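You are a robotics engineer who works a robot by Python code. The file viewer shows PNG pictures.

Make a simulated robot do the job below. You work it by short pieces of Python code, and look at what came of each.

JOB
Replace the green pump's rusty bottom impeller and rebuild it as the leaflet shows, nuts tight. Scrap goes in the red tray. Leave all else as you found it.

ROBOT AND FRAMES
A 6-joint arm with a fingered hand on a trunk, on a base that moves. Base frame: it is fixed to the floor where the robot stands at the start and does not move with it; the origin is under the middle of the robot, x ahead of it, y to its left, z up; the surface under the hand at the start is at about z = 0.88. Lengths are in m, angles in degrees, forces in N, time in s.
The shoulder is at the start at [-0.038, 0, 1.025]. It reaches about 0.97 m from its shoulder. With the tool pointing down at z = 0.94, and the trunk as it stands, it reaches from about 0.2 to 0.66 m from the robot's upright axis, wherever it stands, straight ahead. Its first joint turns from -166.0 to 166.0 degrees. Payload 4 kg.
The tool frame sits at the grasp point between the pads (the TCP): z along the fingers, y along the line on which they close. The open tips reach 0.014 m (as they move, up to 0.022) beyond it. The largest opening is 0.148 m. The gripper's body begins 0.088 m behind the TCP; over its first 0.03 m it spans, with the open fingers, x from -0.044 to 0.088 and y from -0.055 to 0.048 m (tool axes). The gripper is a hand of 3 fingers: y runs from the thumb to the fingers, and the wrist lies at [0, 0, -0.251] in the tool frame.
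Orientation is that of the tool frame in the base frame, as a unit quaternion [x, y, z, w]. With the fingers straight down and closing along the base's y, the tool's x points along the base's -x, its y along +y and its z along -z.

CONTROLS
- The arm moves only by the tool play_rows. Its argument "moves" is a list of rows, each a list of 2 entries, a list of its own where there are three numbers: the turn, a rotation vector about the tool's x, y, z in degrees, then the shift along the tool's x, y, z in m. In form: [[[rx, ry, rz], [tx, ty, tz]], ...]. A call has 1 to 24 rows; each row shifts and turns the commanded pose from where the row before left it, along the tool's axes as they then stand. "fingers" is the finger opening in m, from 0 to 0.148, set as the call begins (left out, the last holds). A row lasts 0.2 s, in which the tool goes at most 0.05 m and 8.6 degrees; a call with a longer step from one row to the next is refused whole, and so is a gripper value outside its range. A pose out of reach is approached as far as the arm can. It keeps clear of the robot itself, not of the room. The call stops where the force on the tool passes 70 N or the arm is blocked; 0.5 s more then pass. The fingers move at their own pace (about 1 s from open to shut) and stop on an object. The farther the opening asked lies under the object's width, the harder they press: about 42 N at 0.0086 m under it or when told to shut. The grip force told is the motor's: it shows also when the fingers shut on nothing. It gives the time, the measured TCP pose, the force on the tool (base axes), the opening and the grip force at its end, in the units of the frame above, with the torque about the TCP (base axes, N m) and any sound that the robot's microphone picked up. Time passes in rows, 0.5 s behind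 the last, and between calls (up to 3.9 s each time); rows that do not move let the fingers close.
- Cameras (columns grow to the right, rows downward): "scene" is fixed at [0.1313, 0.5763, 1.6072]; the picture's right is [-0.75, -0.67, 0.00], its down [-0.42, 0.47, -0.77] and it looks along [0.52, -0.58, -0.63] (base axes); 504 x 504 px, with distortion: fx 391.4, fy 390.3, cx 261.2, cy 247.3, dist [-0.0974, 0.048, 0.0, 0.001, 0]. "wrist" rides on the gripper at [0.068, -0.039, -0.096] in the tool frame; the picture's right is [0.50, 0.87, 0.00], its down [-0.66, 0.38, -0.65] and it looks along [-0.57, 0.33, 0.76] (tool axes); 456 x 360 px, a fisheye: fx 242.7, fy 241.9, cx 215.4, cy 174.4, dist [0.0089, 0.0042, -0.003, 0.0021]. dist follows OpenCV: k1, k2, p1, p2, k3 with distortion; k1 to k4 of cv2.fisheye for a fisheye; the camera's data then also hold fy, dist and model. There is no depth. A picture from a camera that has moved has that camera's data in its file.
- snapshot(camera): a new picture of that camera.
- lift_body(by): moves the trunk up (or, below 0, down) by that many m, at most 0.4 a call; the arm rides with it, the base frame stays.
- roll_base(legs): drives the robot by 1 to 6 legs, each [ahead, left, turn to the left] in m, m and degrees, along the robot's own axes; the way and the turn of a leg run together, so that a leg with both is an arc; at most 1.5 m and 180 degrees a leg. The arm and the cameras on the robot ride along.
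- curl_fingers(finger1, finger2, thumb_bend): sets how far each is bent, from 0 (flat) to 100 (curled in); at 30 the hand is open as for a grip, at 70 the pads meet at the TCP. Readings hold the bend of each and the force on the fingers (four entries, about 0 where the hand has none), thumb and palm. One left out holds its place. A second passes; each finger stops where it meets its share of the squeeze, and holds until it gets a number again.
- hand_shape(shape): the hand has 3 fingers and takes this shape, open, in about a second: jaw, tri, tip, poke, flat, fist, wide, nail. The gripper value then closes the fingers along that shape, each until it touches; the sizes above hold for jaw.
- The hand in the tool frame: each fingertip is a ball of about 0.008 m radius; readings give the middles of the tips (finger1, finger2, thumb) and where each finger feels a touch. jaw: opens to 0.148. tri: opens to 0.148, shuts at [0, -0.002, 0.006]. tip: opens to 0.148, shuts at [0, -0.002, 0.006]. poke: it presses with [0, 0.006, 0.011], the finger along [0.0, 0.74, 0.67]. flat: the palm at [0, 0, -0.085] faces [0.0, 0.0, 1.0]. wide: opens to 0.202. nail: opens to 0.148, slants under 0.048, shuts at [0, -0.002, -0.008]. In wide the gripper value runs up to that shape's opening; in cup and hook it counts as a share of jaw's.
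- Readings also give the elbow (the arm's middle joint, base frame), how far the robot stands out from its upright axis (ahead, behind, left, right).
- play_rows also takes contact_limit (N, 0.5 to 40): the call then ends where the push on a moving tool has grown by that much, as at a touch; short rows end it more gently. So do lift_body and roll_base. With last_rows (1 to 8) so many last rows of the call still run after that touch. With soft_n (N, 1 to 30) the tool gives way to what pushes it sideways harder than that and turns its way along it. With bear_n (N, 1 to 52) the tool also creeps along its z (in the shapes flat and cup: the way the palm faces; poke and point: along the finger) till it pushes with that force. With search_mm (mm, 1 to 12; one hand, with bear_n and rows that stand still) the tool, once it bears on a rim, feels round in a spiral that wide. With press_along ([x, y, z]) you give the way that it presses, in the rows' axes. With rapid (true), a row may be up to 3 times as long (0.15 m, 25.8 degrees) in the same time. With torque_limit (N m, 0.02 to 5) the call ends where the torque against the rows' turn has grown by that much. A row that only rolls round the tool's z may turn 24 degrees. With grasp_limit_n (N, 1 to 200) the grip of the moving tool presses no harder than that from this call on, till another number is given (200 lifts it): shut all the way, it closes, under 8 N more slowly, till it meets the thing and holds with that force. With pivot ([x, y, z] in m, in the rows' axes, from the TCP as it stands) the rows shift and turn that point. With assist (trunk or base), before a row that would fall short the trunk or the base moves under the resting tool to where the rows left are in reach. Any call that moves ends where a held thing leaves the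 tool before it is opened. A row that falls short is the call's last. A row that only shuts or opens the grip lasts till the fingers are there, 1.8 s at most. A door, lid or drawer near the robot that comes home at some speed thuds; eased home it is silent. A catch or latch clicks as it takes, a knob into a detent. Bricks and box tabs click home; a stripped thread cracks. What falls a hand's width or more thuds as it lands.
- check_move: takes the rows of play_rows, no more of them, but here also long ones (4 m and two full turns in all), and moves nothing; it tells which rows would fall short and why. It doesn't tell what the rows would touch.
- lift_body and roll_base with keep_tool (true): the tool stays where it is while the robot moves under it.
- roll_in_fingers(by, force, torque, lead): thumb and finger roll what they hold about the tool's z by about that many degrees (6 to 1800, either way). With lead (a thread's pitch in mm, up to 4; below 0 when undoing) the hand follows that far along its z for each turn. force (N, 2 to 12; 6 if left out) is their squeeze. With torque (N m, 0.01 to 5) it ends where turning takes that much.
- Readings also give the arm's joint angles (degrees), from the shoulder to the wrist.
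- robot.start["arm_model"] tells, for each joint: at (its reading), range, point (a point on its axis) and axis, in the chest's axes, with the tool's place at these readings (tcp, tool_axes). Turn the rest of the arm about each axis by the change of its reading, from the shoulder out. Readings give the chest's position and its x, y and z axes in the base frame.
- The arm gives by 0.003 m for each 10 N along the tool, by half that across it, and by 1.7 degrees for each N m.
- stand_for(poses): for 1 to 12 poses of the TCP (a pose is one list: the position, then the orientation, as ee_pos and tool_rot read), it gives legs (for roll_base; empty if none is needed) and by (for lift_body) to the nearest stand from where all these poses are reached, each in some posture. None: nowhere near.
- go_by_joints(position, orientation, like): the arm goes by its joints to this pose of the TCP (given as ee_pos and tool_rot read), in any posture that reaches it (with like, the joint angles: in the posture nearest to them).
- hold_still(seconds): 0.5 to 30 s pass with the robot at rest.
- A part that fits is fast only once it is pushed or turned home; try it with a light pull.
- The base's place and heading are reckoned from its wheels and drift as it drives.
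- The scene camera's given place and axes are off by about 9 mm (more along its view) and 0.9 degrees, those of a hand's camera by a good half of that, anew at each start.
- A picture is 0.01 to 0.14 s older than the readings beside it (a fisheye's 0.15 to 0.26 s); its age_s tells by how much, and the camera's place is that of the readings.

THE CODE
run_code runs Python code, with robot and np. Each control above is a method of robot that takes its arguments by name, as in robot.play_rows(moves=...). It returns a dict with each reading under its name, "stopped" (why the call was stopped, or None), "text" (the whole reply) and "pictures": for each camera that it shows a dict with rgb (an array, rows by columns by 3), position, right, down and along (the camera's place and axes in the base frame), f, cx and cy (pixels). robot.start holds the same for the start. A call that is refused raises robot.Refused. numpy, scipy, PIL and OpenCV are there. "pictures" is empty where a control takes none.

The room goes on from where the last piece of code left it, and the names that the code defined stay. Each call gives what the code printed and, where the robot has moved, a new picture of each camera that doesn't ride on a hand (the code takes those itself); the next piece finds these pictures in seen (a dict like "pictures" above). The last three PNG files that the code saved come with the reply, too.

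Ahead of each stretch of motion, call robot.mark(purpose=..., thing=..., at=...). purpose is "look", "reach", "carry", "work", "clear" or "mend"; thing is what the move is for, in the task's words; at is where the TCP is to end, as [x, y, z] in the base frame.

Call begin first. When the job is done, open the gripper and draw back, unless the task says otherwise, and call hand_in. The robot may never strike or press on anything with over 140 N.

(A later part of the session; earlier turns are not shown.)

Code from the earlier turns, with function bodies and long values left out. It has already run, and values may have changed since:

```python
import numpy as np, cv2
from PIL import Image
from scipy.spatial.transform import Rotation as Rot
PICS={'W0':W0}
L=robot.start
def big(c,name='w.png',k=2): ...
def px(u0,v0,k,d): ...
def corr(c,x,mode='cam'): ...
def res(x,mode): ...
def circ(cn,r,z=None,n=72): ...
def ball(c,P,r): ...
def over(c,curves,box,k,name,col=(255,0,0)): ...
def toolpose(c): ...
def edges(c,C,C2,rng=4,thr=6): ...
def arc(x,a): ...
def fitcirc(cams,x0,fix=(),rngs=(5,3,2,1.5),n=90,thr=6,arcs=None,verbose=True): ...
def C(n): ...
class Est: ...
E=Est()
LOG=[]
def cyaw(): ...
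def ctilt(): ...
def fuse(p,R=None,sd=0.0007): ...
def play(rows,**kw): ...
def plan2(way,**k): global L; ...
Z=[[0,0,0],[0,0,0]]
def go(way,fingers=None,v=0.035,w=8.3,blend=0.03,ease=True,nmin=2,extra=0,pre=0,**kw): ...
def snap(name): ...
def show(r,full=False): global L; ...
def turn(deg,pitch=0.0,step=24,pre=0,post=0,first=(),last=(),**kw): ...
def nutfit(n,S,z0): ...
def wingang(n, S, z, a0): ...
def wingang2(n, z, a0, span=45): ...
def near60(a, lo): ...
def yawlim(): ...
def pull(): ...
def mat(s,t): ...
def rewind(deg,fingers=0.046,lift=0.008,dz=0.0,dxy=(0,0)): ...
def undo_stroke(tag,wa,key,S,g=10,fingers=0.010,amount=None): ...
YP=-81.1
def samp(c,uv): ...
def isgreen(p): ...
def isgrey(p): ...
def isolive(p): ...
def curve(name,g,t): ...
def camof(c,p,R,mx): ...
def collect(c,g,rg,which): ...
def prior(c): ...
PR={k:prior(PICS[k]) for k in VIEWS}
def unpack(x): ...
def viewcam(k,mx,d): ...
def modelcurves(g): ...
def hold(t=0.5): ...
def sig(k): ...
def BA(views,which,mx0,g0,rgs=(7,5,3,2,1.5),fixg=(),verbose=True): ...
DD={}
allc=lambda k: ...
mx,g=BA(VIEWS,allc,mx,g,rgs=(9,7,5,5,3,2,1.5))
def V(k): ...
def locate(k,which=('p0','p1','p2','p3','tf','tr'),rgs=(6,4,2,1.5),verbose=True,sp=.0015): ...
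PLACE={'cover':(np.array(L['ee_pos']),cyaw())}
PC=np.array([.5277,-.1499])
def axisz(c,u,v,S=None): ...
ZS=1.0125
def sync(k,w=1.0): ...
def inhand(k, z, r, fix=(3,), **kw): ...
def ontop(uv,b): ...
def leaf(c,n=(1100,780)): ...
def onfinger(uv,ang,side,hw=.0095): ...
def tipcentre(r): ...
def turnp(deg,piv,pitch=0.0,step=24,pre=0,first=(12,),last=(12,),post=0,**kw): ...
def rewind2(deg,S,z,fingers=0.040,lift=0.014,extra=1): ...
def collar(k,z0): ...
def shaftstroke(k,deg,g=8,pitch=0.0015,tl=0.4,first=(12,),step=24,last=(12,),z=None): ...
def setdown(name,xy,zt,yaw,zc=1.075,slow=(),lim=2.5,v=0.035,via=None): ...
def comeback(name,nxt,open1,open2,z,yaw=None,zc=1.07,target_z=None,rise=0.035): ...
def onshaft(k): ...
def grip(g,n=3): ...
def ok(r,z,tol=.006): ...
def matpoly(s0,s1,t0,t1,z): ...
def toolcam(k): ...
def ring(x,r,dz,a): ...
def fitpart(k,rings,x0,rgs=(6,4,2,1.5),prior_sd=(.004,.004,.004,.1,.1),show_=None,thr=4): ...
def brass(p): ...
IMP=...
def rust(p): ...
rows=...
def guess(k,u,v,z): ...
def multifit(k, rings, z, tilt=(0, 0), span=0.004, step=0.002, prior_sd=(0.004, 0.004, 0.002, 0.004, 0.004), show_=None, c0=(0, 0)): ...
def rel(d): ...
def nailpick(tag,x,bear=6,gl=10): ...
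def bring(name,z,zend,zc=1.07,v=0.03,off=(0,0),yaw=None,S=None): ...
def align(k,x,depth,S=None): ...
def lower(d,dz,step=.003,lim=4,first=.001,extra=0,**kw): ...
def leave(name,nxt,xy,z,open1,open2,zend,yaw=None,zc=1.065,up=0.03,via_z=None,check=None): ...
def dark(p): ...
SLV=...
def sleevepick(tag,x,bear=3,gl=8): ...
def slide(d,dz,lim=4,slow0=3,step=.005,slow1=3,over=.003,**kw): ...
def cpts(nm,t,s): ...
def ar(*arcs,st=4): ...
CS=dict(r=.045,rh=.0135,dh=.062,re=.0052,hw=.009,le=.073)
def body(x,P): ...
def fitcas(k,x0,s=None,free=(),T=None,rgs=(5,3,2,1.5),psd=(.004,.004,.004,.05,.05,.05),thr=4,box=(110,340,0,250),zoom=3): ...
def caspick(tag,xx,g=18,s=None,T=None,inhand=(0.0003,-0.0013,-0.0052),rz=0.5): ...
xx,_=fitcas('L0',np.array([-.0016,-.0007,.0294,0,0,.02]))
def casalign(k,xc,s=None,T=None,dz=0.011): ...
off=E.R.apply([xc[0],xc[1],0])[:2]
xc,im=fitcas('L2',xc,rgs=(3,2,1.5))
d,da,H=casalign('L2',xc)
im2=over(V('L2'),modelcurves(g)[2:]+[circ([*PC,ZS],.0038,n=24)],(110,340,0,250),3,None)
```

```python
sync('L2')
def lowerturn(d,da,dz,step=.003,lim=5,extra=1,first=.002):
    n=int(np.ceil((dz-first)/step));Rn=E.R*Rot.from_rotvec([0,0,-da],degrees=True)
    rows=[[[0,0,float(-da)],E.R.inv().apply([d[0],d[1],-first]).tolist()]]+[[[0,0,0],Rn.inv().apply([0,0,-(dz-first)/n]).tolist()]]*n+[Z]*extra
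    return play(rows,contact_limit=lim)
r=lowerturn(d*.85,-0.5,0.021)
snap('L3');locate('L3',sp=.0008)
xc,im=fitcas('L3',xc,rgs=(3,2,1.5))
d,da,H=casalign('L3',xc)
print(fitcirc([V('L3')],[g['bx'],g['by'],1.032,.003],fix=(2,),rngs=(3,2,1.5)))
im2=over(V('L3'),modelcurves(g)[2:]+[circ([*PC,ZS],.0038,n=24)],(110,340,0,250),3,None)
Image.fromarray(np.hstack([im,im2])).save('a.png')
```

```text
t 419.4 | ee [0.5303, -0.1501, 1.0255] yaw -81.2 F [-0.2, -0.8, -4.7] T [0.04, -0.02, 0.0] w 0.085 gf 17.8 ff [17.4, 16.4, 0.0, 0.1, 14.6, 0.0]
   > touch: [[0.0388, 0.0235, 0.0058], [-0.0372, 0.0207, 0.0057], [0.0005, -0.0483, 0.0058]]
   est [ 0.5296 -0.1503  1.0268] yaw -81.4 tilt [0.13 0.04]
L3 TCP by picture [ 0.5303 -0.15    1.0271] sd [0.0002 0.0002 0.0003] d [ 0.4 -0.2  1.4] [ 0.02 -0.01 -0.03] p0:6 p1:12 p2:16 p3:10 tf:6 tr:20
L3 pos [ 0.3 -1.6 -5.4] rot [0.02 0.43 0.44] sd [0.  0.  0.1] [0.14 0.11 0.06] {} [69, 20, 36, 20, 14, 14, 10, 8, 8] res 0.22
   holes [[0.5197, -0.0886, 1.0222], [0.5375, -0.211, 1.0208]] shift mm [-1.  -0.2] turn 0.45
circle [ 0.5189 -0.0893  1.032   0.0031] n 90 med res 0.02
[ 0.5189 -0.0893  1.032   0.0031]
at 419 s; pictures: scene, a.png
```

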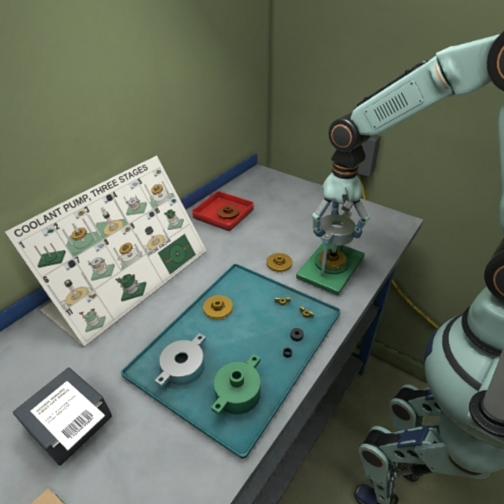

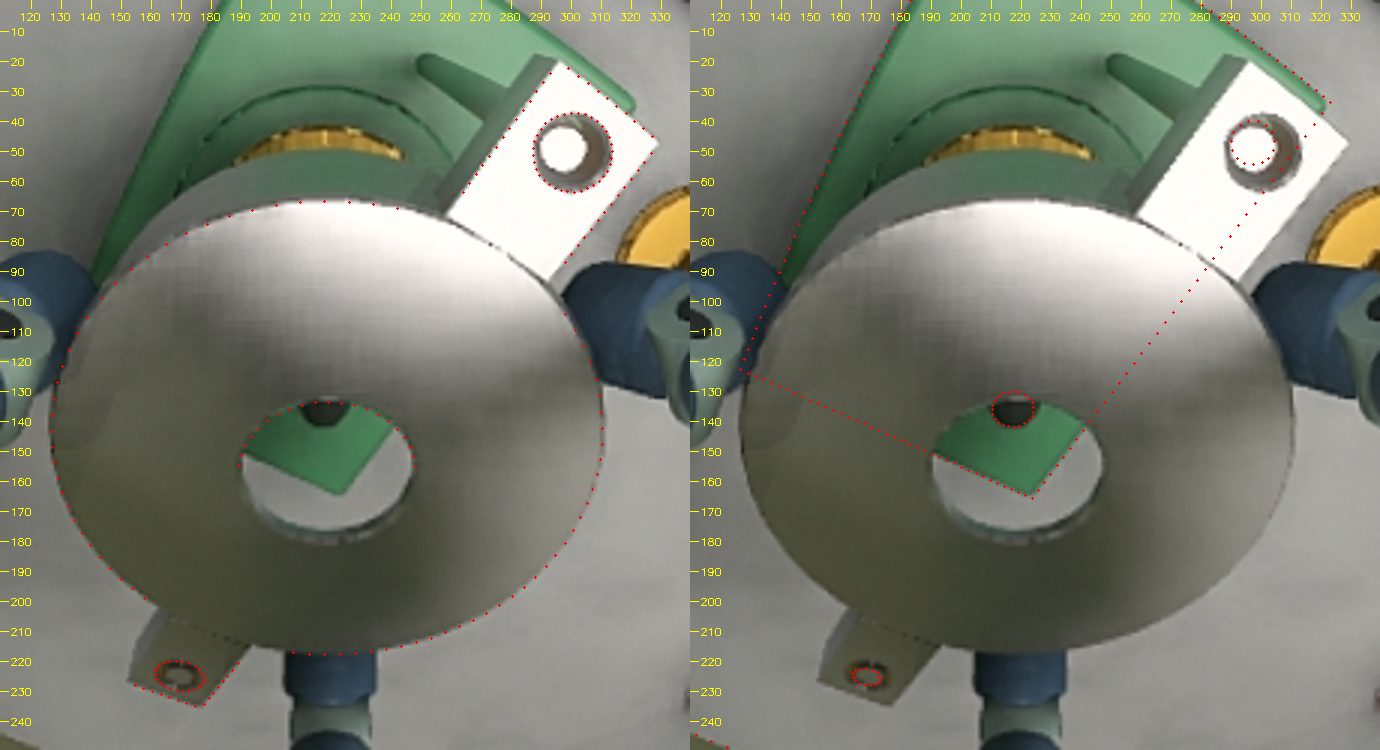

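```python
sync('L3')
r=slide(np.array([-.0008,-.0003]),1.0271-.9355,lim=8,slow0=0,slow1=5,over=.005)
snap('L4');locate('L4',sp=.0008)
xc,im=fitcas('L4',xc,rgs=(3,2,1.5))
d,da,H=casalign('L4',xc,dz=0)
Image.fromarray(im).save('a.png')
```

```text
t 424.5 | ee [0.5302, -0.1505, 0.9356] yaw -81.2 F [-0.1, 0.3, -2.4] T [-0.08, 0.0, 0.05] w 0.085 gf 18.6 ff [17.3, 16.3, 0.0, 0.0, 15.3, 0.0]
   > touch: [[0.0387, 0.0238, 0.0062], [-0.0374, 0.0217, 0.006], [0.001, -0.0483, 0.006]]
   > stopped in row 23: the force on the tool changed by as much as was asked; the commanded pose now lies on the row's line, as far along as the tool got
   est [ 0.5298 -0.1503  0.9363] yaw -81.3 tilt [0.14 0.08]
L4 TCP by picture [ 0.5295 -0.1499  0.9375] sd [0.0001 0.0001 0.0002] d [-0.6  1.   1.3] [0.01 0.02 0.02] p1:13 p2:13 p3:15 tr:6
L4 pos [ 0.7 -1.5 -5.2] rot [ 0.04 -0.08  0.4 ] sd [0.  0.1 0.1] [0.15 0.14 0.06] {} [62, 21, 27, 19, 8, 14, 10, 8, 6] res 0.21
   holes [[0.5189, -0.0883, 0.9427], [0.5369, -0.2107, 0.9426]] shift mm [-0.3 -0.6] turn 0.32
at 425 s; pictures: scene, a.png
```

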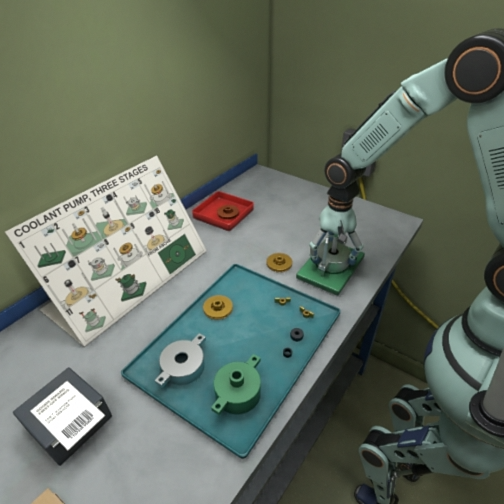

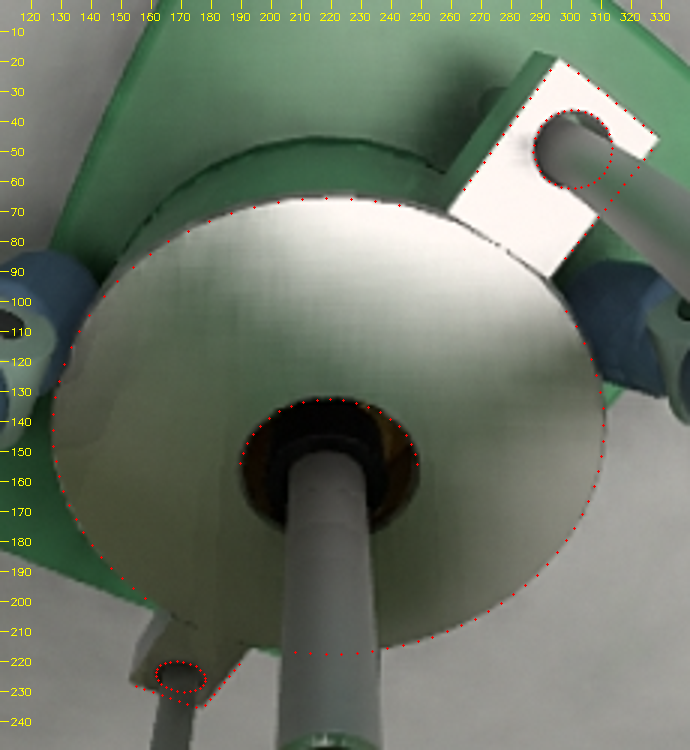

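```python
sync('L4')
def leave2(name,nxt,xy,z,open1,open2,zend,yaw=None,zc=1.07,zs=1.055):
    """let go of a wide part, rise between the studs, then to the next part"""
    yaw=YP if yaw is None else yaw;p=E.p.copy();y=cyaw()
    robot.mark(purpose='clear',thing=name,at=[*PC,zs])
    r=go([([*PC,zs],None)],fingers=open1,pre=3,v=0.03,extra=0);snap(name+'_in')
    if r['stopped']: return r
    robot.mark(purpose='reach',thing=nxt,at=[*xy,zend])
    u=xy-PC;D=np.linalg.norm(u);u=u/D;f=min(.15,.85*D)
    return go([([*PC,zc],y),([*(PC+u*f),zc],y+(yaw-y)*.5),([*xy,max(z+.03,zc-.4*(D-f)-.02)],yaw),([*xy,z],yaw)],fingers=open2,v=.04,blend=[.012,.03,.03],extra=2)
r=leave2('lower casing','middle impeller',np.array([.6469,-.0718]),0.916,0.108,0.036,0.891)
snap('M0')
x,im=multifit('M0',IMP,.0155,span=.005)
Image.fromarray(im).save('a.png');big(PICS['lower casing_in'],'b.png')
```

```text
t 427.3 | ee [0.5285, -0.1506, 1.0513] yaw -81.2 F [0.1, 0.1, -0.5] T [0.03, -0.01, 0.0] w 0.1064 gf 0.0 ff [0.0, 0.1, 0.0, 0.0, 0.1, 0.0]
   est [ 0.5281 -0.1502  1.0533] yaw -81.3 tilt [0.05 0.02]
t 429.6 | ee [0.6486, -0.0709, 0.9148] yaw -81.2 F [0.3, -0.5, -0.4] T [-0.01, -0.01, -0.01] w 0.036 gf 0.0 ff [0.0, 0.0, 0.0, 0.0, 0.0, 0.0]
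   > mean force: [-0.21, 0.08, -0.44]
   est [ 0.6477 -0.0714  0.9154] yaw -81.1 tilt [-0.04 -0.  ]
M0 pos [ 1.  -0.3 14.7] tilt [-0.1 -0.1] sd [0.1 0.1 0.2] [0.2 0.2] [22, 14, 18, 77, 10, 12]
at 430 s; pictures: scene, a.png, b.png
```

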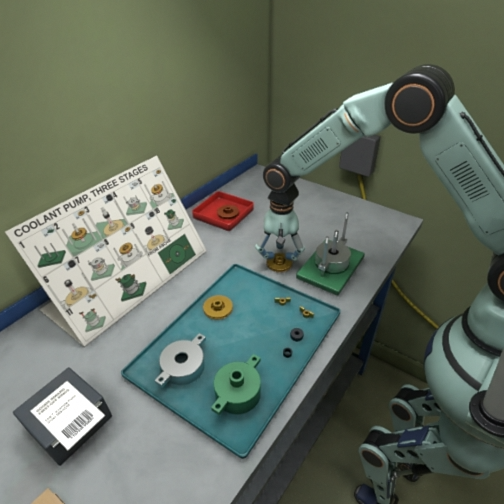

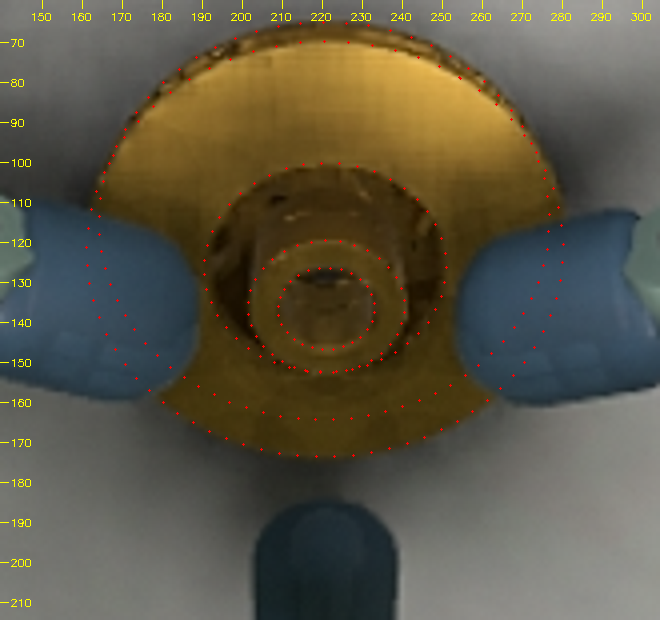

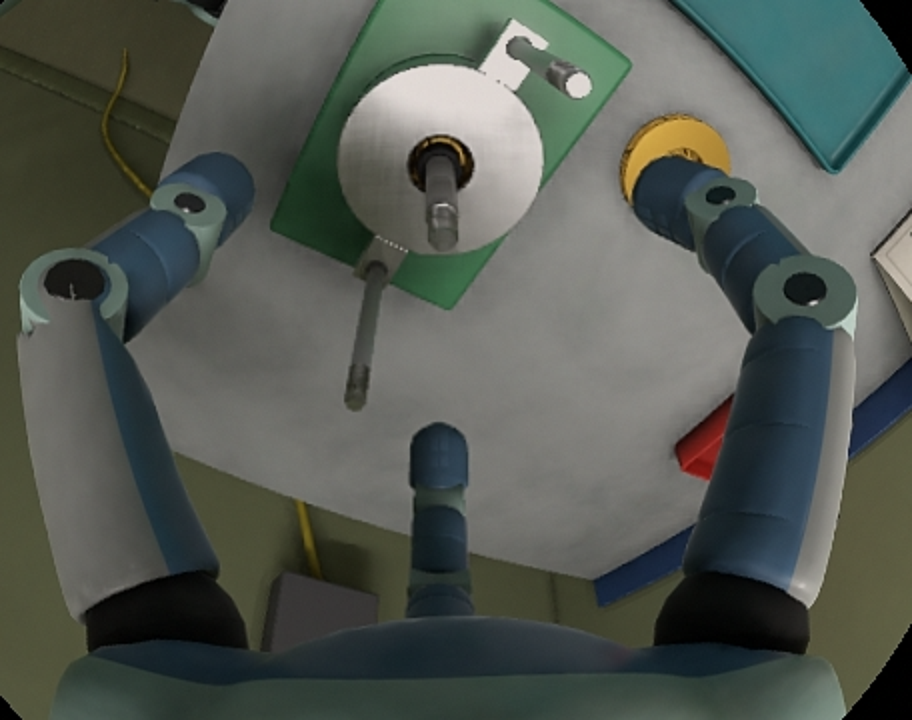

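```python
x=nailpick('M1',x)
```

```text
t 430.5 | ee [0.6473, -0.0702, 0.8993] yaw -81.2 F [-0.7, 0.3, 0.6] T [-0.03, 0.0, 0.01] w 0.036 gf 0.2 ff [0.0, 0.1, 0.0, 0.0, 0.0, 0.0]
   est [ 0.6473 -0.0705  0.9002] yaw -81.2 tilt [-0.04 -0.  ]
t 432.2 | ee [0.6469, -0.0702, 0.891] yaw -81.2 F [0.2, -0.2, 0.4] T [-0.02, 0.06, -0.02] w 0.0359 gf 0.0 ff [0.7, 0.1, 0.0, 0.0, 0.0, 0.1]
   > touch: [[0.019, 0.0091, 0.0007], -, -]
   > stopped in row 5: the force on the tool changed by as much as was asked; the commanded pose now lies on the row's line, as far along as the tool got
   est [ 0.6472 -0.0705  0.891 ] yaw -81.2 tilt [-0.03 -0.02]
M1a pos [  0.5  -0.2 -11. ] tilt [-0.2  0.4] sd [0.1 0.1 0.1] [0.2 0.2] [21, 30, 20, 82, 9, 5]
t 434.6 | ee [0.6476, -0.0713, 0.8874] yaw -81.2 F [1.4, 1.5, 8.2] T [0.01, 0.01, -0.01] w 0.0192 gf 10.4 ff [11.6, 10.5, 0.0, 0.0, 9.5, 0.0]
   > mean force: [1.11, 0.33, 5.62]
   > touch: [[0.0103, 0.0059, -0.0059], [-0.0117, 0.0054, -0.0063], [0.0003, -0.0115, -0.0079]]
   est [ 0.6473 -0.0708  0.8851] yaw -81.2 tilt [-0.09 -0.08]
[[0.0137, 0.0078, -0.0088], [-0.0138, 0.0077, -0.0083], [0.0001, -0.0158, -0.0099]]
t 435.5 | ee [0.6479, -0.0723, 0.8905] yaw -81.2 F [0.2, 1.5, -1.3] T [0.02, -0.05, -0.02] w 0.0184 gf 9.7 ff [7.0, 7.2, 0.0, 0.1, 7.5, 0.0]
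   > mean force: [0.29, 0.14, -0.86]
   > touch: [[0.0095, 0.0045, -0.0077], [-0.0104, 0.0038, -0.0083], [0.0007, -0.0112, -0.0087]]
   est [ 0.6474 -0.0711  0.8909] yaw -81.2 tilt [-0.18 -0.05]
M1b pos [  0.3  -1.  -11.6] tilt [-0.6  0.1] sd [0.1 0.1 0.1] [0.2 0.2] [22, 27, 18, 67, 10, 9]
at 436 s; pictures: scene, a.png
```

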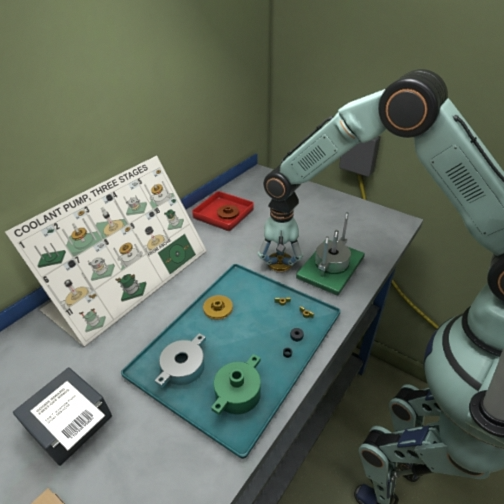

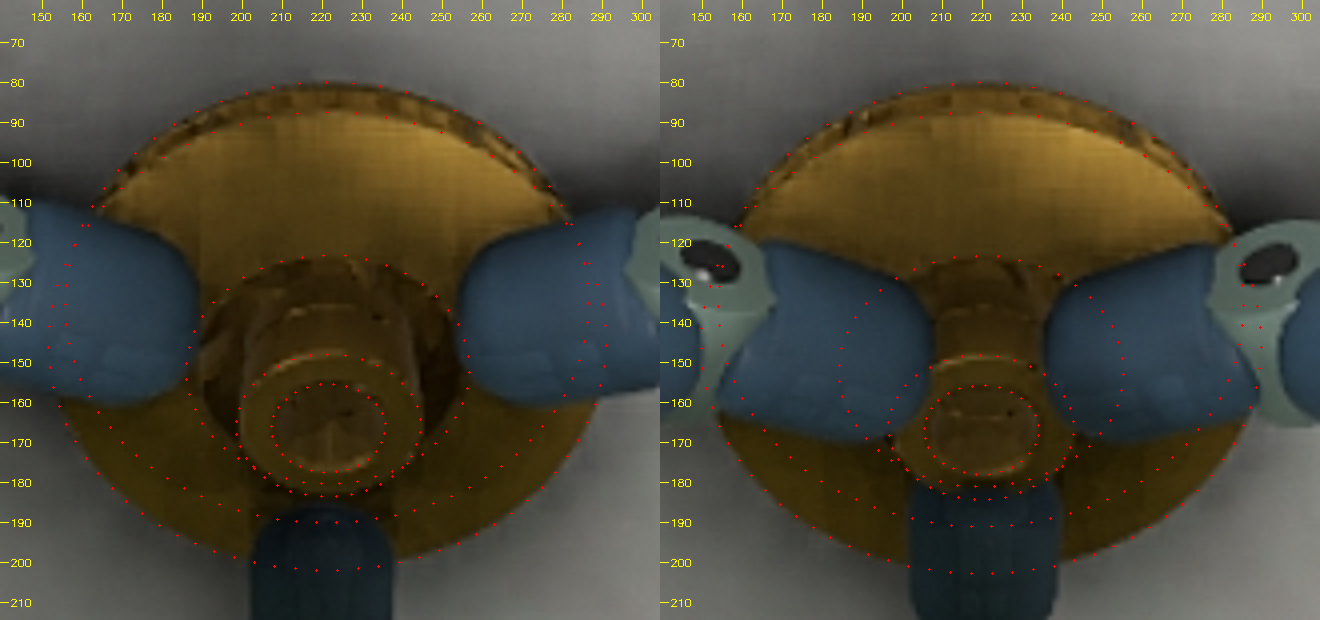

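```python
def impover(name,tag,x,zend):
    xs=x.copy();off=E.R.apply([x[0],x[1],0])[:2]
    r=bring(name,1.0125+.011+x[2]+.02,zend,zc=1.068,v=0.03,off=off)
    snap(tag);locate(tag,sp=.0008)
    x,im=multifit(tag,IMP,xs[2],span=.001,c0=xs[:2],prior_sd=(.004,.004,.003,.05,.05))
    d,b=align(tag,x,.02)
    im2=over(V(tag),[circ([*PC,ZS],.0038,n=24)]+modelcurves(g)[2:],(110,340,0,206),3,None)
    Image.fromarray(np.hstack([im[:618],im2])).save('a.png');return x,d,b
x,d,b=impover('middle impeller','M2',x,0.953)
```

```text
t 438.6 | ee [0.5263, -0.1494, 1.0309] yaw -81.2 F [0.1, -1.0, -3.0] T [0.03, -0.04, 0.0] w 0.0185 gf 10.4 ff [6.8, 7.0, 0.1, 0.0, 7.3, 0.0]
   > mean force: [-0.09, -0.39, -2.28]
   > touch: [[0.0093, 0.0044, -0.0075], [-0.0099, 0.0039, -0.0083], [-0.0002, -0.0108, -0.0088]]
   est [ 0.5277 -0.1497  1.0319] yaw -81.1 tilt [0.06 0.02]
M2 TCP by picture [ 0.5267 -0.1493  1.0312] sd [0.0002 0.0002 0.0003] d [-0.6  0.8  0.2] [-0.08  0.02 -0.03] p0:12 p1:13 p2:18 tf:7 tr:19
M2 pos [  0.5  -0.2 -11.4] tilt [ 0.7 -0.6] sd [0.1 0.1 0.2] [0.2 0.2] [14, 29, 16, 66, 10, 12]
   bore at [ 0.5262 -0.1491  1.0225] shift mm [ 1.5 -0.8]
at 439 s; pictures: scene, a.png
```

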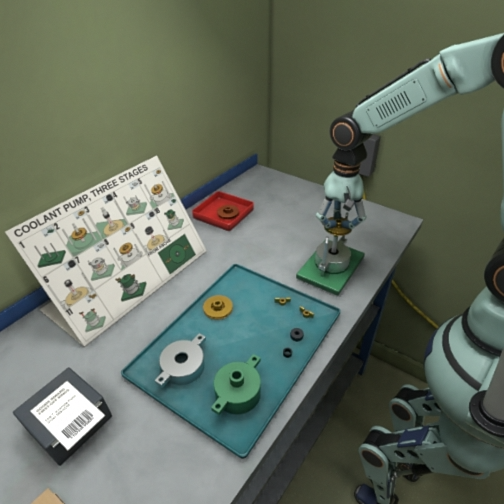

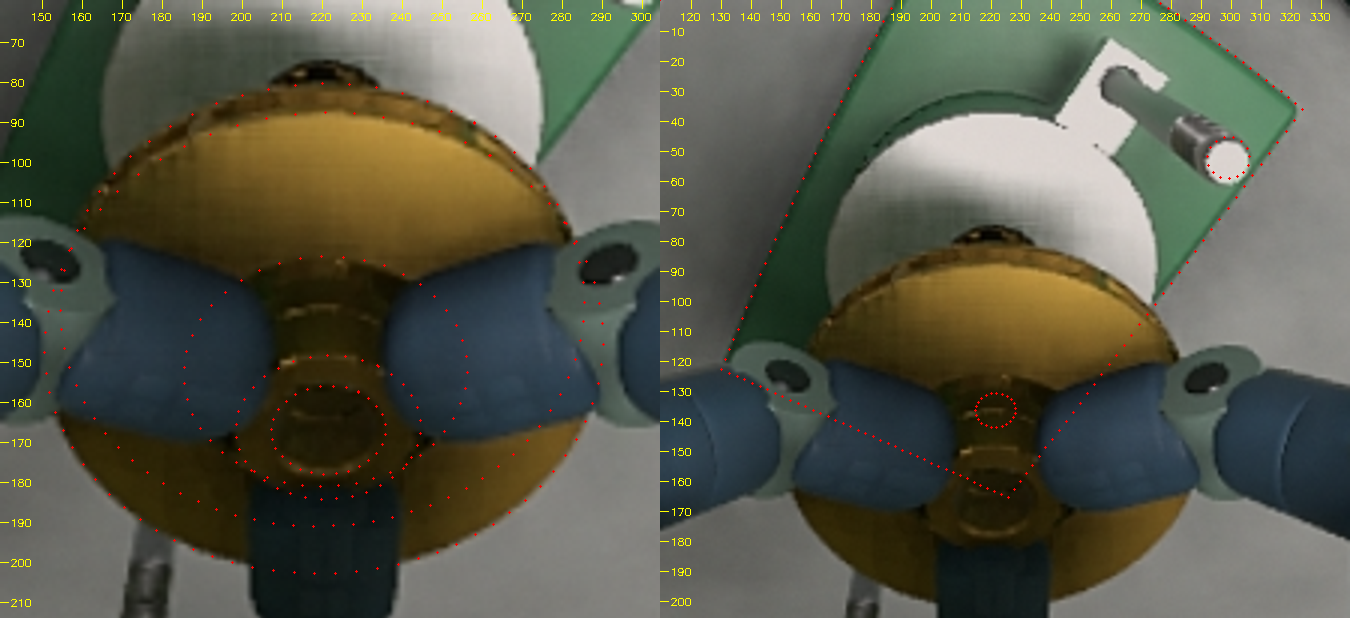

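```python
def impthread(prev,tag,x,d,b):
    sync(prev);xs=x.copy()
    r=lower(d*.8,b[2]-.998,step=.0035,lim=4,extra=1)
    snap(tag);locate(tag,sp=.0008)
    x,im=multifit(tag,IMP,xs[2],span=.001,c0=xs[:2],prior_sd=(.004,.004,.003,.05,.05))
    d,b=align(tag,x,.02)
    im2=over(V(tag),[circ([*PC,ZS],.0038,n=24)]+modelcurves(g)[2:],(110,340,0,206),3,None)
    Image.fromarray(np.hstack([im[:618],im2])).save('a.png');return x,d,b
x,d,b=impthread('M2','M3',x,d,b)
```

```text
t 440.6 | ee [0.529, -0.1516, 1.0063] yaw -81.2 F [-0.2, -0.8, -1.5] T [0.02, 0.0, -0.01] w 0.0183 gf 10.3 ff [7.0, 6.3, 0.0, 0.1, 8.1, 0.0]
   > touch: [[0.0103, 0.0033, -0.0079], [-0.0096, 0.0024, -0.0081], [-0.0002, -0.0109, -0.0083]]
   est [ 0.5282 -0.1503  1.0073] yaw -81.2 tilt [0.11 0.06]
M3 TCP by picture [ 0.5296 -0.1502  1.0092] sd [0.0002 0.0002 0.0003] d [0.7 1.  2.5] [-0.12 -0.06 -0.07] p0:9 p1:12 p2:20 tf:6 tr:18
M3 pos [ -0.   -0.7 -10.4] tilt [-0.2 -0.7] sd [0.1 0.1 0.2] [0.2 0.2] [16, 27, 19, 66, 9, 12]
   bore at [ 0.529  -0.1505  0.9997] shift mm [-1.3  0.6]
at 441 s; pictures: scene, a.png
```

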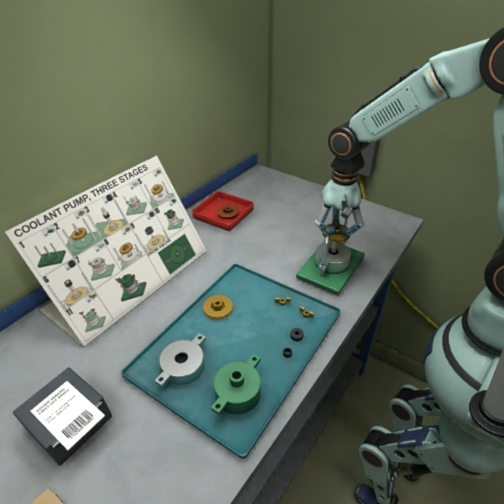

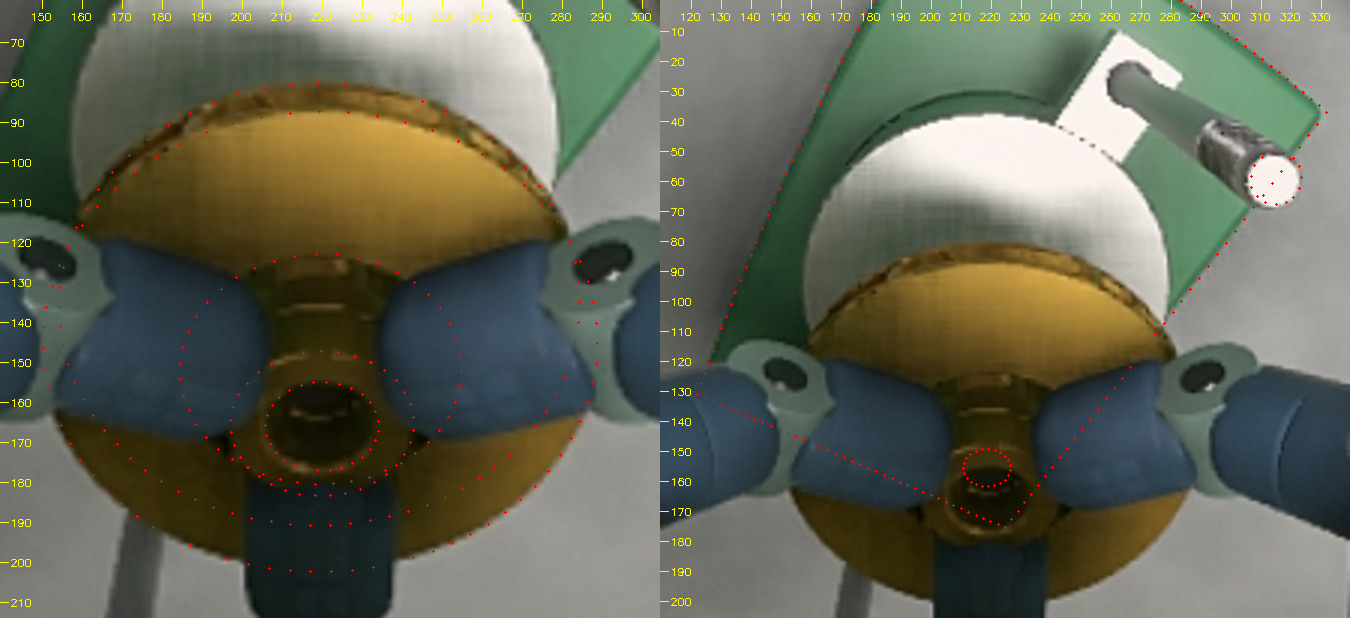

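```python
sync('M3')
r=slide(d*.75,b[2]-.9446,lim=5,over=.005,slow1=4)
snap('M4');locate('M4',sp=.0008)
x,im=multifit('M4',IMP,x[2],span=.001,c0=x[:2],prior_sd=(.004,.004,.003,.05,.05))
d,b=align('M4',x,.02)
big(PICS['M4'],'b.png')
```

```text
t 444.3 | ee [0.5291, -0.1498, 0.9534] yaw -81.2 F [4.0, 0.3, -0.2] T [-0.01, -0.01, 0.0] w 0.0182 gf 10.0 ff [7.7, 7.7, 0.0, 0.1, 6.1, 0.1]
   > touch: [[0.0101, 0.004, -0.0072], [-0.0097, 0.0043, -0.0077], [0.0009, -0.0113, -0.0091]]
   > stopped in row 16: the force on the tool changed by as much as was asked; the commanded pose now lies on the row's line, as far along as the tool got
   est [ 0.5286 -0.1497  0.9535] yaw -81.2 tilt [0.13 0.05]
M4 TCP by picture [ 0.528  -0.1495  0.9545] sd [0.0001 0.0001 0.0001] d [-0.7  0.3  0.4] [-0.09  0.13 -0.04] p0:6 p1:13 p2:14 p3:13 tf:14 tr:8
M4 pos [ -0.   -1.3 -11. ] tilt [-0.8  0.1] sd [0.1 0.1 0.2] [0.2 0.2] [21, 25, 20, 38, 7, 11]
   bore at [ 0.527  -0.1497  0.9455] shift mm [ 0.7 -0.2]
at 444 s; pictures: scene, b.png
```

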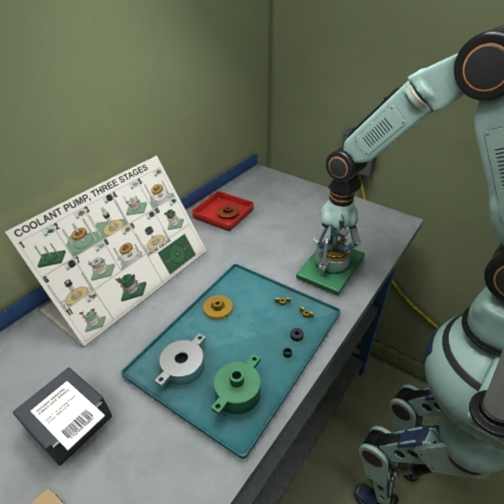

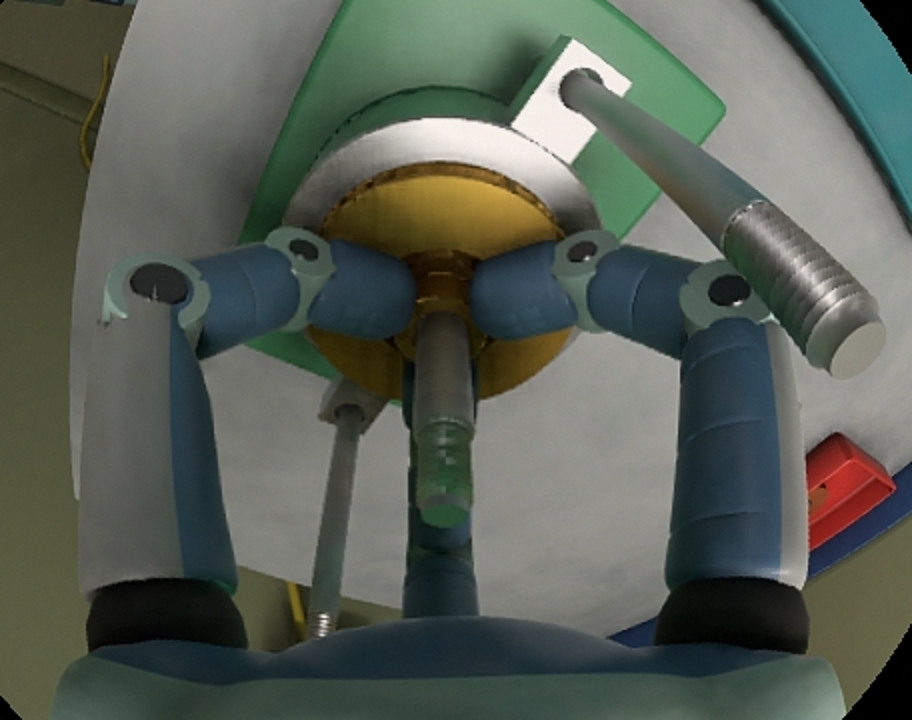

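```python
sync('M4')
pl=PLACE['upper sleeve'][0]
r=leave('middle impeller','upper sleeve',pl[:2],0.912,0.036,0.034,0.884,yaw=-62,zc=1.06)
snap('U0')
k='middle impeller_in';locate(k,sp=.0008)
print(fitcirc([V(k)],[*PC,.9555,.035],fix=(3,),rngs=(3,2,1.5),arcs=[[(100,200)]]))
im=over(V(k),[circ([*PC,.9655],.0107,n=30),circ([*PC,.9555],.035,n=60)],(160,290,40,170),5,None)
x,im0=multifit('U0',SLV,.016,span=.005)
Image.fromarray(np.hstack([im[:620],im0])).save('a.png');big(PICS['U0'],'b.png')
```

```text
t 446.7 | ee [0.5277, -0.1512, 1.0207] yaw -81.2 F [0.0, 0.7, 0.1] T [-0.01, 0.01, 0.0] w 0.0351 gf 0.1 ff [0.1, 0.0, 0.0, 0.1, 0.1, 0.1]
   est [ 0.5277 -0.1504  1.0203] yaw -81.2 tilt [0.04 0.  ]
t 449.7 | ee [0.4378, 0.1549, 0.9116] yaw -61.8 F [0.0, -0.1, -0.1] T [-0.02, 0.02, 0.0] w 0.0345 gf 0.1 ff [0.0, 0.1, 0.0, 0.0, 0.0, 0.0]
   > mean force: [0.09, -0.26, 0.14]
   est [0.4373 0.1537 0.9118] yaw -62.0 tilt [-0.03 -0.05]
middle impeller_in TCP by picture [ 0.5283 -0.1506  1.0169] sd [0.0002 0.0002 0.0002] d [ 0.5  0.4 -3.4] [ 0.   -0.08 -0.01] p0:17 p1:12 p2:15 p3:10 tf:6 tr:19
circle [ 0.5273 -0.1504  0.9538  0.035 ] n 24 med res 0.03
[ 0.5273 -0.1504  0.9538  0.035 ]
U0 pos [ 1.3  0.7 14.8] tilt [0. 0.] sd [0.2 0.1 0.4] [0.2 0.2] [40, 35, 17, 22]
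at 450 s; pictures: scene, a.png, b.png
```

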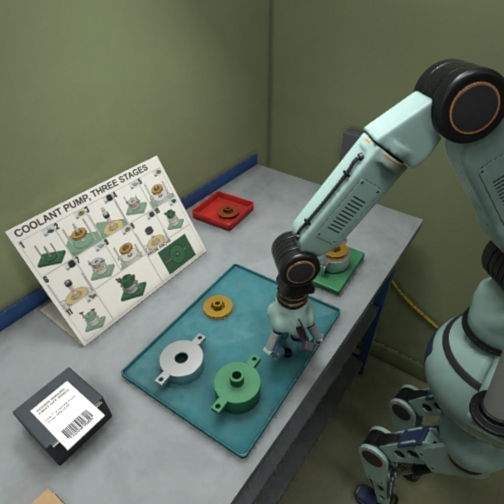

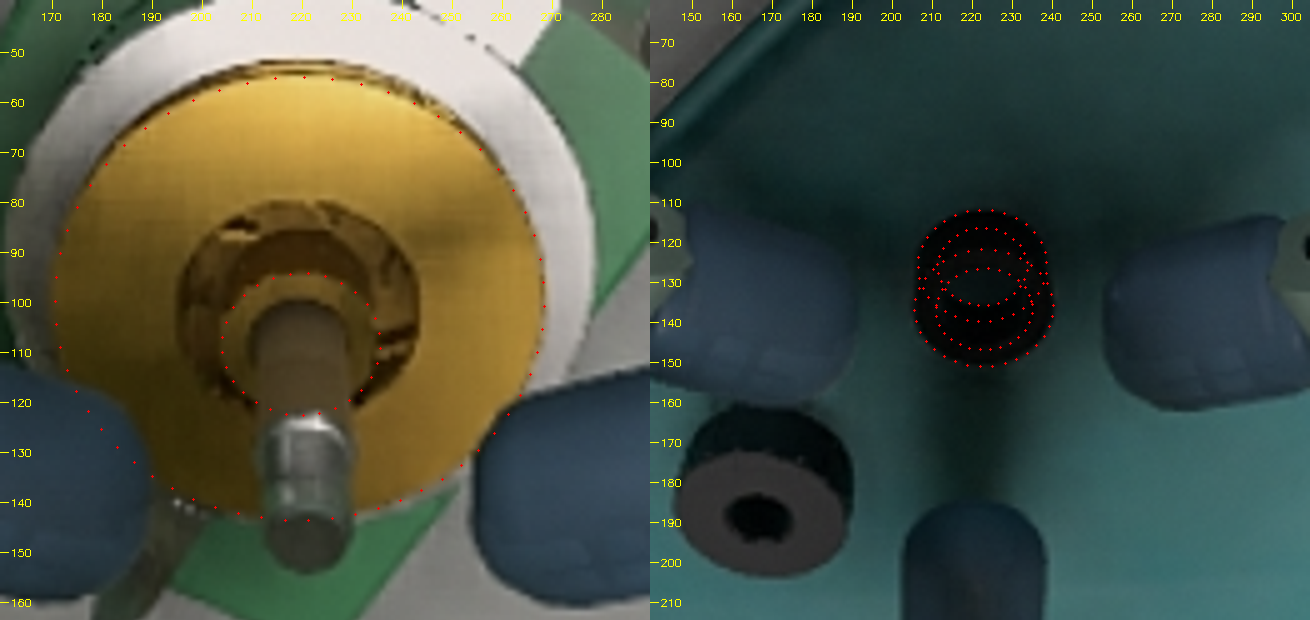

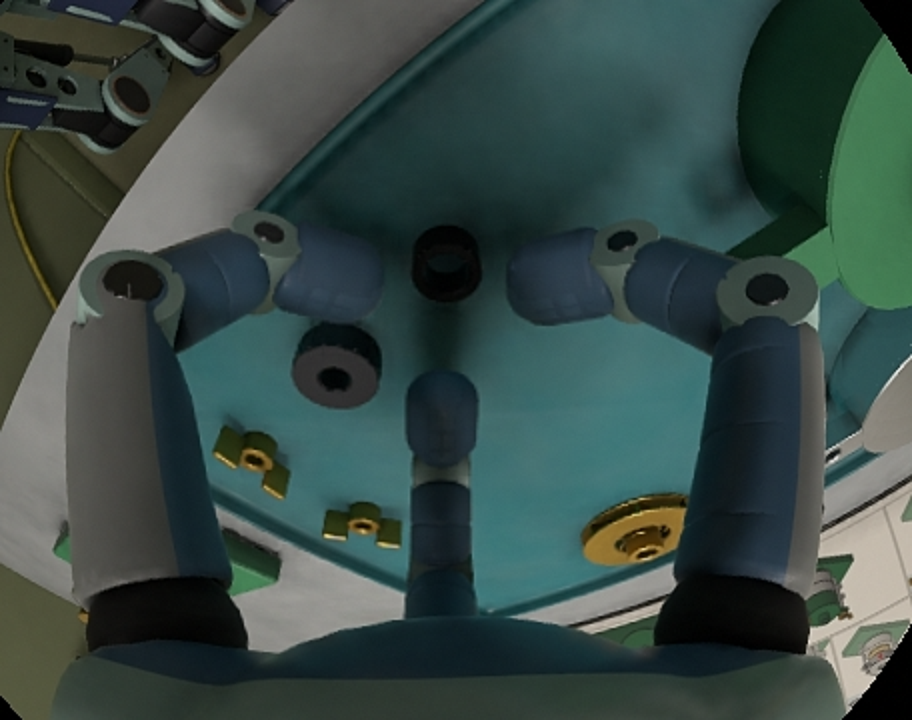

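```python
def sleevepick(tag,x,bear=3,gl=8):
    p=rel([x[0],x[1],x[2]+.012-.004]);q=rel([x[0],x[1],x[2]+.012+.005])
    rows=plan2([(p,None)],v=0.005,ease=False)+[[[0,0,0],[0,0,.003]]]*3
    r=play(rows,contact_limit=2)
    snap(tag+'a');x,im0=multifit(tag+'a',SLV,-.011,span=.003)
    if L['ee_pos'][2]>.887: Image.fromarray(im0).save('a.png');return None
    rows=[[[0,0,0],[float(x[0]),float(x[1]),0]]]+[Z]*8 if np.hypot(x[0],x[1])>.0012 and np.hypot(x[0],x[1])<.004 else [Z]*8
    r=play(rows,fingers=0.0,grasp_limit_n=gl,bear_n=bear);print(r['fingertips'],tipcentre(r))
    r=play([[[0,0,0],[0,0,-0.003]]]*2+[Z]*2)
    snap(tag+'b');x,im1=multifit(tag+'b',SLV,-.012,span=.002,prior_sd=(.004,.004,.003,.05,.05))
    Image.fromarray(np.hstack([im0,im1])).save('a.png');return x
x=sleevepick('U1',x)
```

```text
t 451.6 | ee [0.4362, 0.1549, 0.8875] yaw -61.8 F [-0.3, 0.3, 0.4] T [0.01, 0.04, 0.02] w 0.0345 gf 0.0 ff [0.0, 0.1, 0.0, 0.0, 0.8, 0.0]
   > touch: [-, -, [0.0011, -0.0479, -0.0051]]
   > stopped in row 7: the force on the tool changed by as much as was asked; the commanded pose now lies on the row's line, as far along as the tool got
   est [0.4371 0.1551 0.8875] yaw -61.9 tilt [-0.04 -0.01]
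U1a pos [ 0.9  0.4 -8. ] tilt [-0.1 -0.2] sd [0.2 0.1 0.3] [0.2 0.2] [27, 34, 14, 12]
at 452 s; pictures: scene, a.png
```

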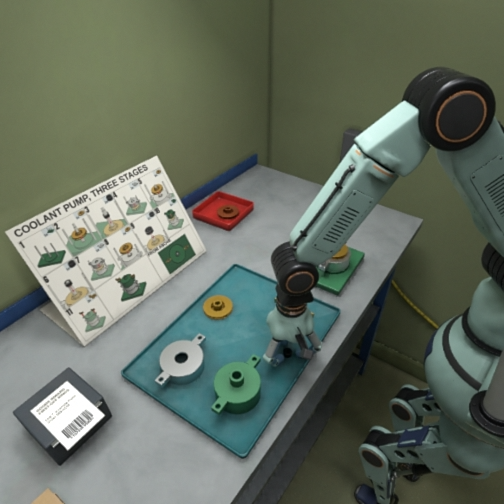

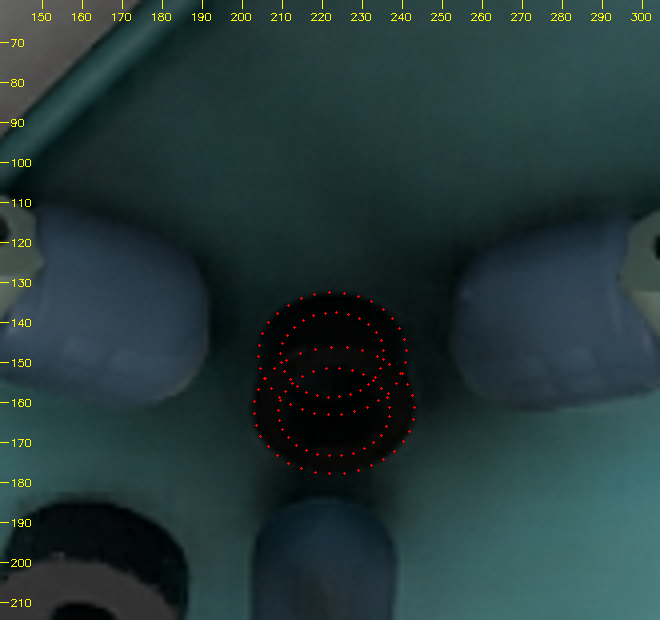

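```python
rows=[[[0,0,-6.],[x[0]*.5,x[1]*.5,-.0015]],[[0,0,-8.],[0,0,0]],[[0,0,-8.],[0,0,0.0005]]]
rows=[[a,[float(v) for v in b_]] for a,b_ in rows]
play(rows)
r=play([[[0,0,0],[0,0,.003]]]*3,contact_limit=2)
snap('U1c');x,im0=multifit('U1c',SLV,-.011,span=.003)
Image.fromarray(im0).save('a.png')
if x[2]<-.0105:
    rows=[[[0,0,0],[float(x[0]),float(x[1]),0]]]+[Z]*8 if .0012<np.hypot(x[0],x[1])<.004 else [Z]*8
    r=play(rows,fingers=0.0,grasp_limit_n=8,bear_n=3);print(r['fingertips'],tipcentre(r))
    r=play([[[0,0,0],[0,0,-0.003]]]*2+[Z]*2)
    snap('U1b');x,im1=multifit('U1b',SLV,-.012,span=.002,prior_sd=(.004,.004,.003,.05,.05))
    Image.fromarray(np.hstack([im0,im1])).save('a.png')
```

```text
Traceback (most recent call last):
  File "code109", line 1, in <module>
    rows=[[[0,0,-6.],[x[0]*.5,x[1]*.5,-.0015]],[[0,0,-8.],[0,0,0]],[[0,0,-8.],[0,0,0.0005]]]
                      ~^^^
TypeError: 'NoneType' object is not subscriptable
at 452 s; pictures: none, as the robot has not moved
```

```python
rows=[[[0,0,-6.],[.0005,.0002,-.0015]],[[0,0,-8.],[0,0,0]],[[0,0,-8.],[0,0,0.0005]]]
play(rows)
r=play([[[0,0,0],[0,0,.003]]]*3,contact_limit=2)
snap('U1c');x,im0=multifit('U1c',SLV,-.011,span=.003)
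Image.fromarray(im0).save('a.png')
if x[2]<-.0105:
    rows=[[[0,0,0],[float(x[0]),float(x[1]),0]]]+[Z]*8 if .0012<np.hypot(x[0],x[1])<.004 else [Z]*8
    r=play(rows,fingers=0.0,grasp_limit_n=8,bear_n=3);print(r['fingertips'],tipcentre(r))
    r=play([[[0,0,0],[0,0,-0.003]]]*2+[Z]*2)
    snap('U1b');x,im1=multifit('U1b',SLV,-.012,span=.002,prior_sd=(.004,.004,.003,.05,.05))
    Image.fromarray(np.hstack([im0,im1])).save('a.png')
```

```text
t 452.5 | ee [0.4358, 0.1548, 0.8871] yaw -39.6 F [-0.2, 0.5, -0.1] T [0.06, 0.01, 0.03] w 0.0345 gf 0.0 ff [0.0, 0.0, 0.0, 0.0, 0.0, 0.1]
   est [0.4368 0.1552 0.8884] yaw -39.8 tilt [-0.06 -0.07]
t 453.7 | ee [0.438, 0.1542, 0.8845] yaw -39.9 F [0.6, -0.6, 0.6] T [0.0, -0.02, 0.0] w 0.0343 gf 0.0 ff [0.2, 0.3, 0.0, 0.0, 0.1, 0.0]
   > touch: [-, [-0.0183, 0.0096, -0.0004], -]
   > stopped in row 3: the force on the tool changed by as much as was asked; the commanded pose now lies on the row's line, as far along as the tool got
   est [0.437  0.155  0.8845] yaw -39.9 tilt [-0.08 -0.07]
U1c pos [  0.2   0.2 -11.8] tilt [-0.1 -0. ] sd [0.2 0.1 0.3] [0.2 0.2] [30, 28, 21, 0]
t 457.1 | ee [0.4382, 0.1532, 0.8836] yaw -39.9 F [-0.3, -0.2, 2.9] T [-0.01, 0.02, 0.0] w 0.0174 gf 8.2 ff [7.0, 6.6, 0.1, 0.0, 6.4, 0.0]
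   > mean force: [0.07, -0.03, 3.16]
   > touch: [[0.0081, 0.0057, -0.0082], [-0.0082, 0.005, -0.0078], [0.0017, -0.0119, -0.0068]]
   est [0.4373 0.1546 0.8827] yaw -39.8 tilt [-0.1  -0.09]
[[0.0125, 0.0078, -0.0086], [-0.0131, 0.007, -0.0082], [0.0004, -0.017, -0.009]] (array([-0.    , -0.0014]), np.float64(0.015564309550426326))
t 457.9 | ee [0.4383, 0.1549, 0.8872] yaw -39.9 F [0.1, -0.4, 0.0] T [0.03, 0.0, -0.01] w 0.0172 gf 8.0 ff [5.9, 5.7, 0.0, 0.0, 5.0, 0.1]
   > mean force: [-0.15, -0.01, 0.29]
   > touch: [[0.0079, 0.0054, -0.0093], [-0.0072, 0.0058, -0.0089], [0.0012, -0.0107, -0.0089]]
   est [0.4375 0.1547 0.8878] yaw -39.9 tilt [-0.11 -0.08]
U1b pos [ -0.2  -0.7 -12.8] tilt [-0.2 -0.9] sd [0.3 0.2 0.4] [0.9 0.8] [40, 10, 19, 2]
at 458 s; pictures: scene, a.png
```

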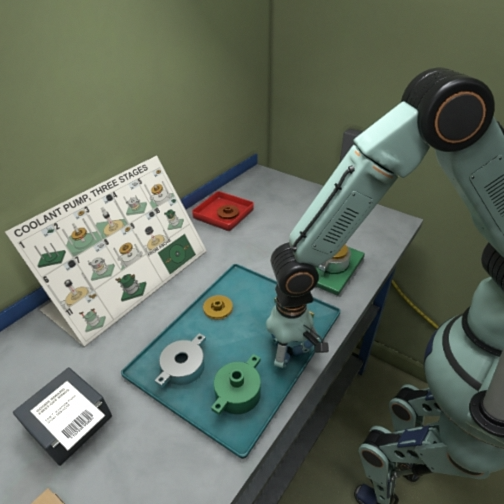

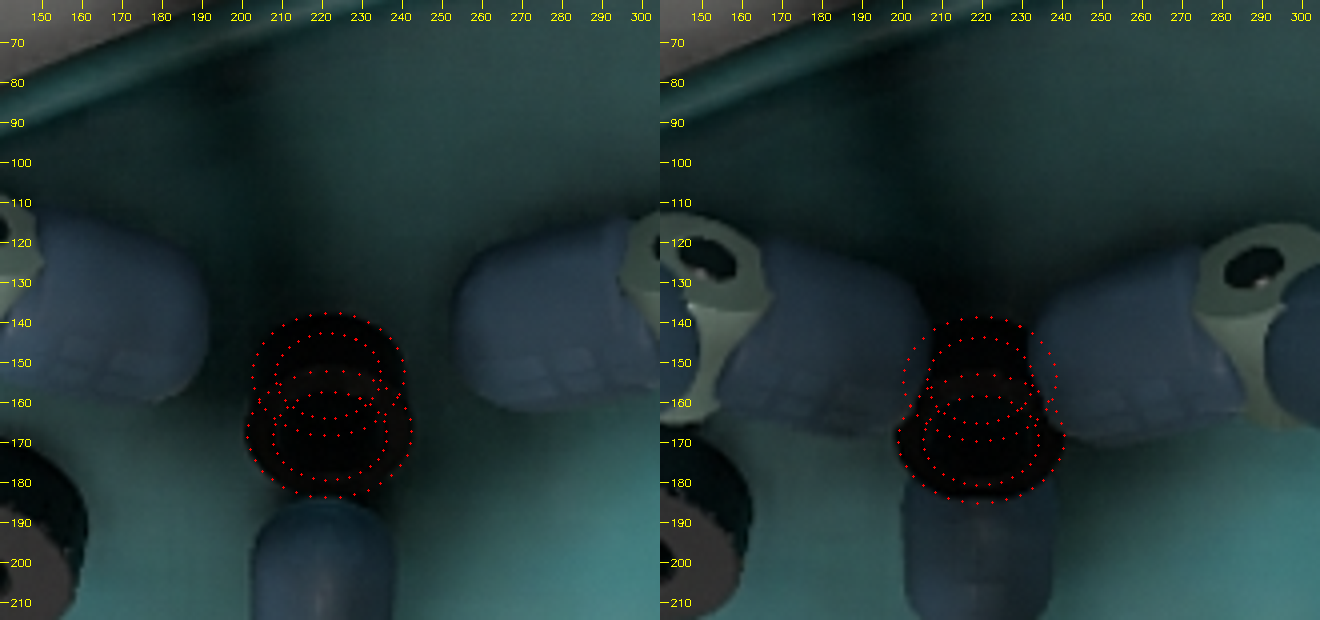

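```python
xs=x.copy()
Rn=Rot.from_rotvec([0,0,YP-cyaw()],degrees=True)*E.R
off=Rn.apply([x[0],x[1],0])[:2]
r=bring('upper sleeve',1.022,0.9645,zc=1.065,v=0.033,off=off)
snap('U2');locate('U2',sp=.0008)
x,im=multifit('U2',SLV,-.0128,span=.001,c0=xs[:2],prior_sd=(.004,.004,.003,.05,.05))
d,b=align('U2',x,.012)
im2=over(V('U2'),[circ([*PC,ZS],.0038,n=24),circ([*PC,.995],.006,n=24),circ(b,.0066,n=24)],(140,305,60,215),4,None)
Image.fromarray(np.hstack([im,im2])).save('a.png');print(LOG[-1])
```

```text
t 461.8 | ee [0.5287, -0.1527, 1.0202] yaw -81.2 F [-0.3, -0.8, 0.0] T [0.0, 0.02, -0.03] w 0.0163 gf 7.8 ff [6.2, 5.6, 0.0, 0.1, 4.9, 0.1]
   > mean force: [-0.09, 0.01, -0.3]
   > touch: [[0.008, 0.004, -0.008], [-0.0066, 0.0055, -0.0079], [0.0008, -0.0107, -0.0088]]
   est [ 0.5285 -0.1508  1.0211] yaw -81.1 tilt [0.07 0.08]
U2 TCP by picture [ 0.5287 -0.1521  1.0206] sd [0.0002 0.0002 0.0003] d [0.  0.4 0.1] [-0.07 -0.03 -0.03] p0:10 p1:12 p2:20 tf:7 tr:18
U2 pos [  0.3  -0.7 -12.6] tilt [-0.2 -2.3] sd [0.2 0.2 0.4] [0.5 0.4] [33, 15, 22, 22]
   bore at [ 0.5281 -0.1524  1.0212] shift mm [-0.4  2.5]
(461.8, array([ 0.0003, -0.0031, -0.0018]))
at 462 s; pictures: scene, a.png
```

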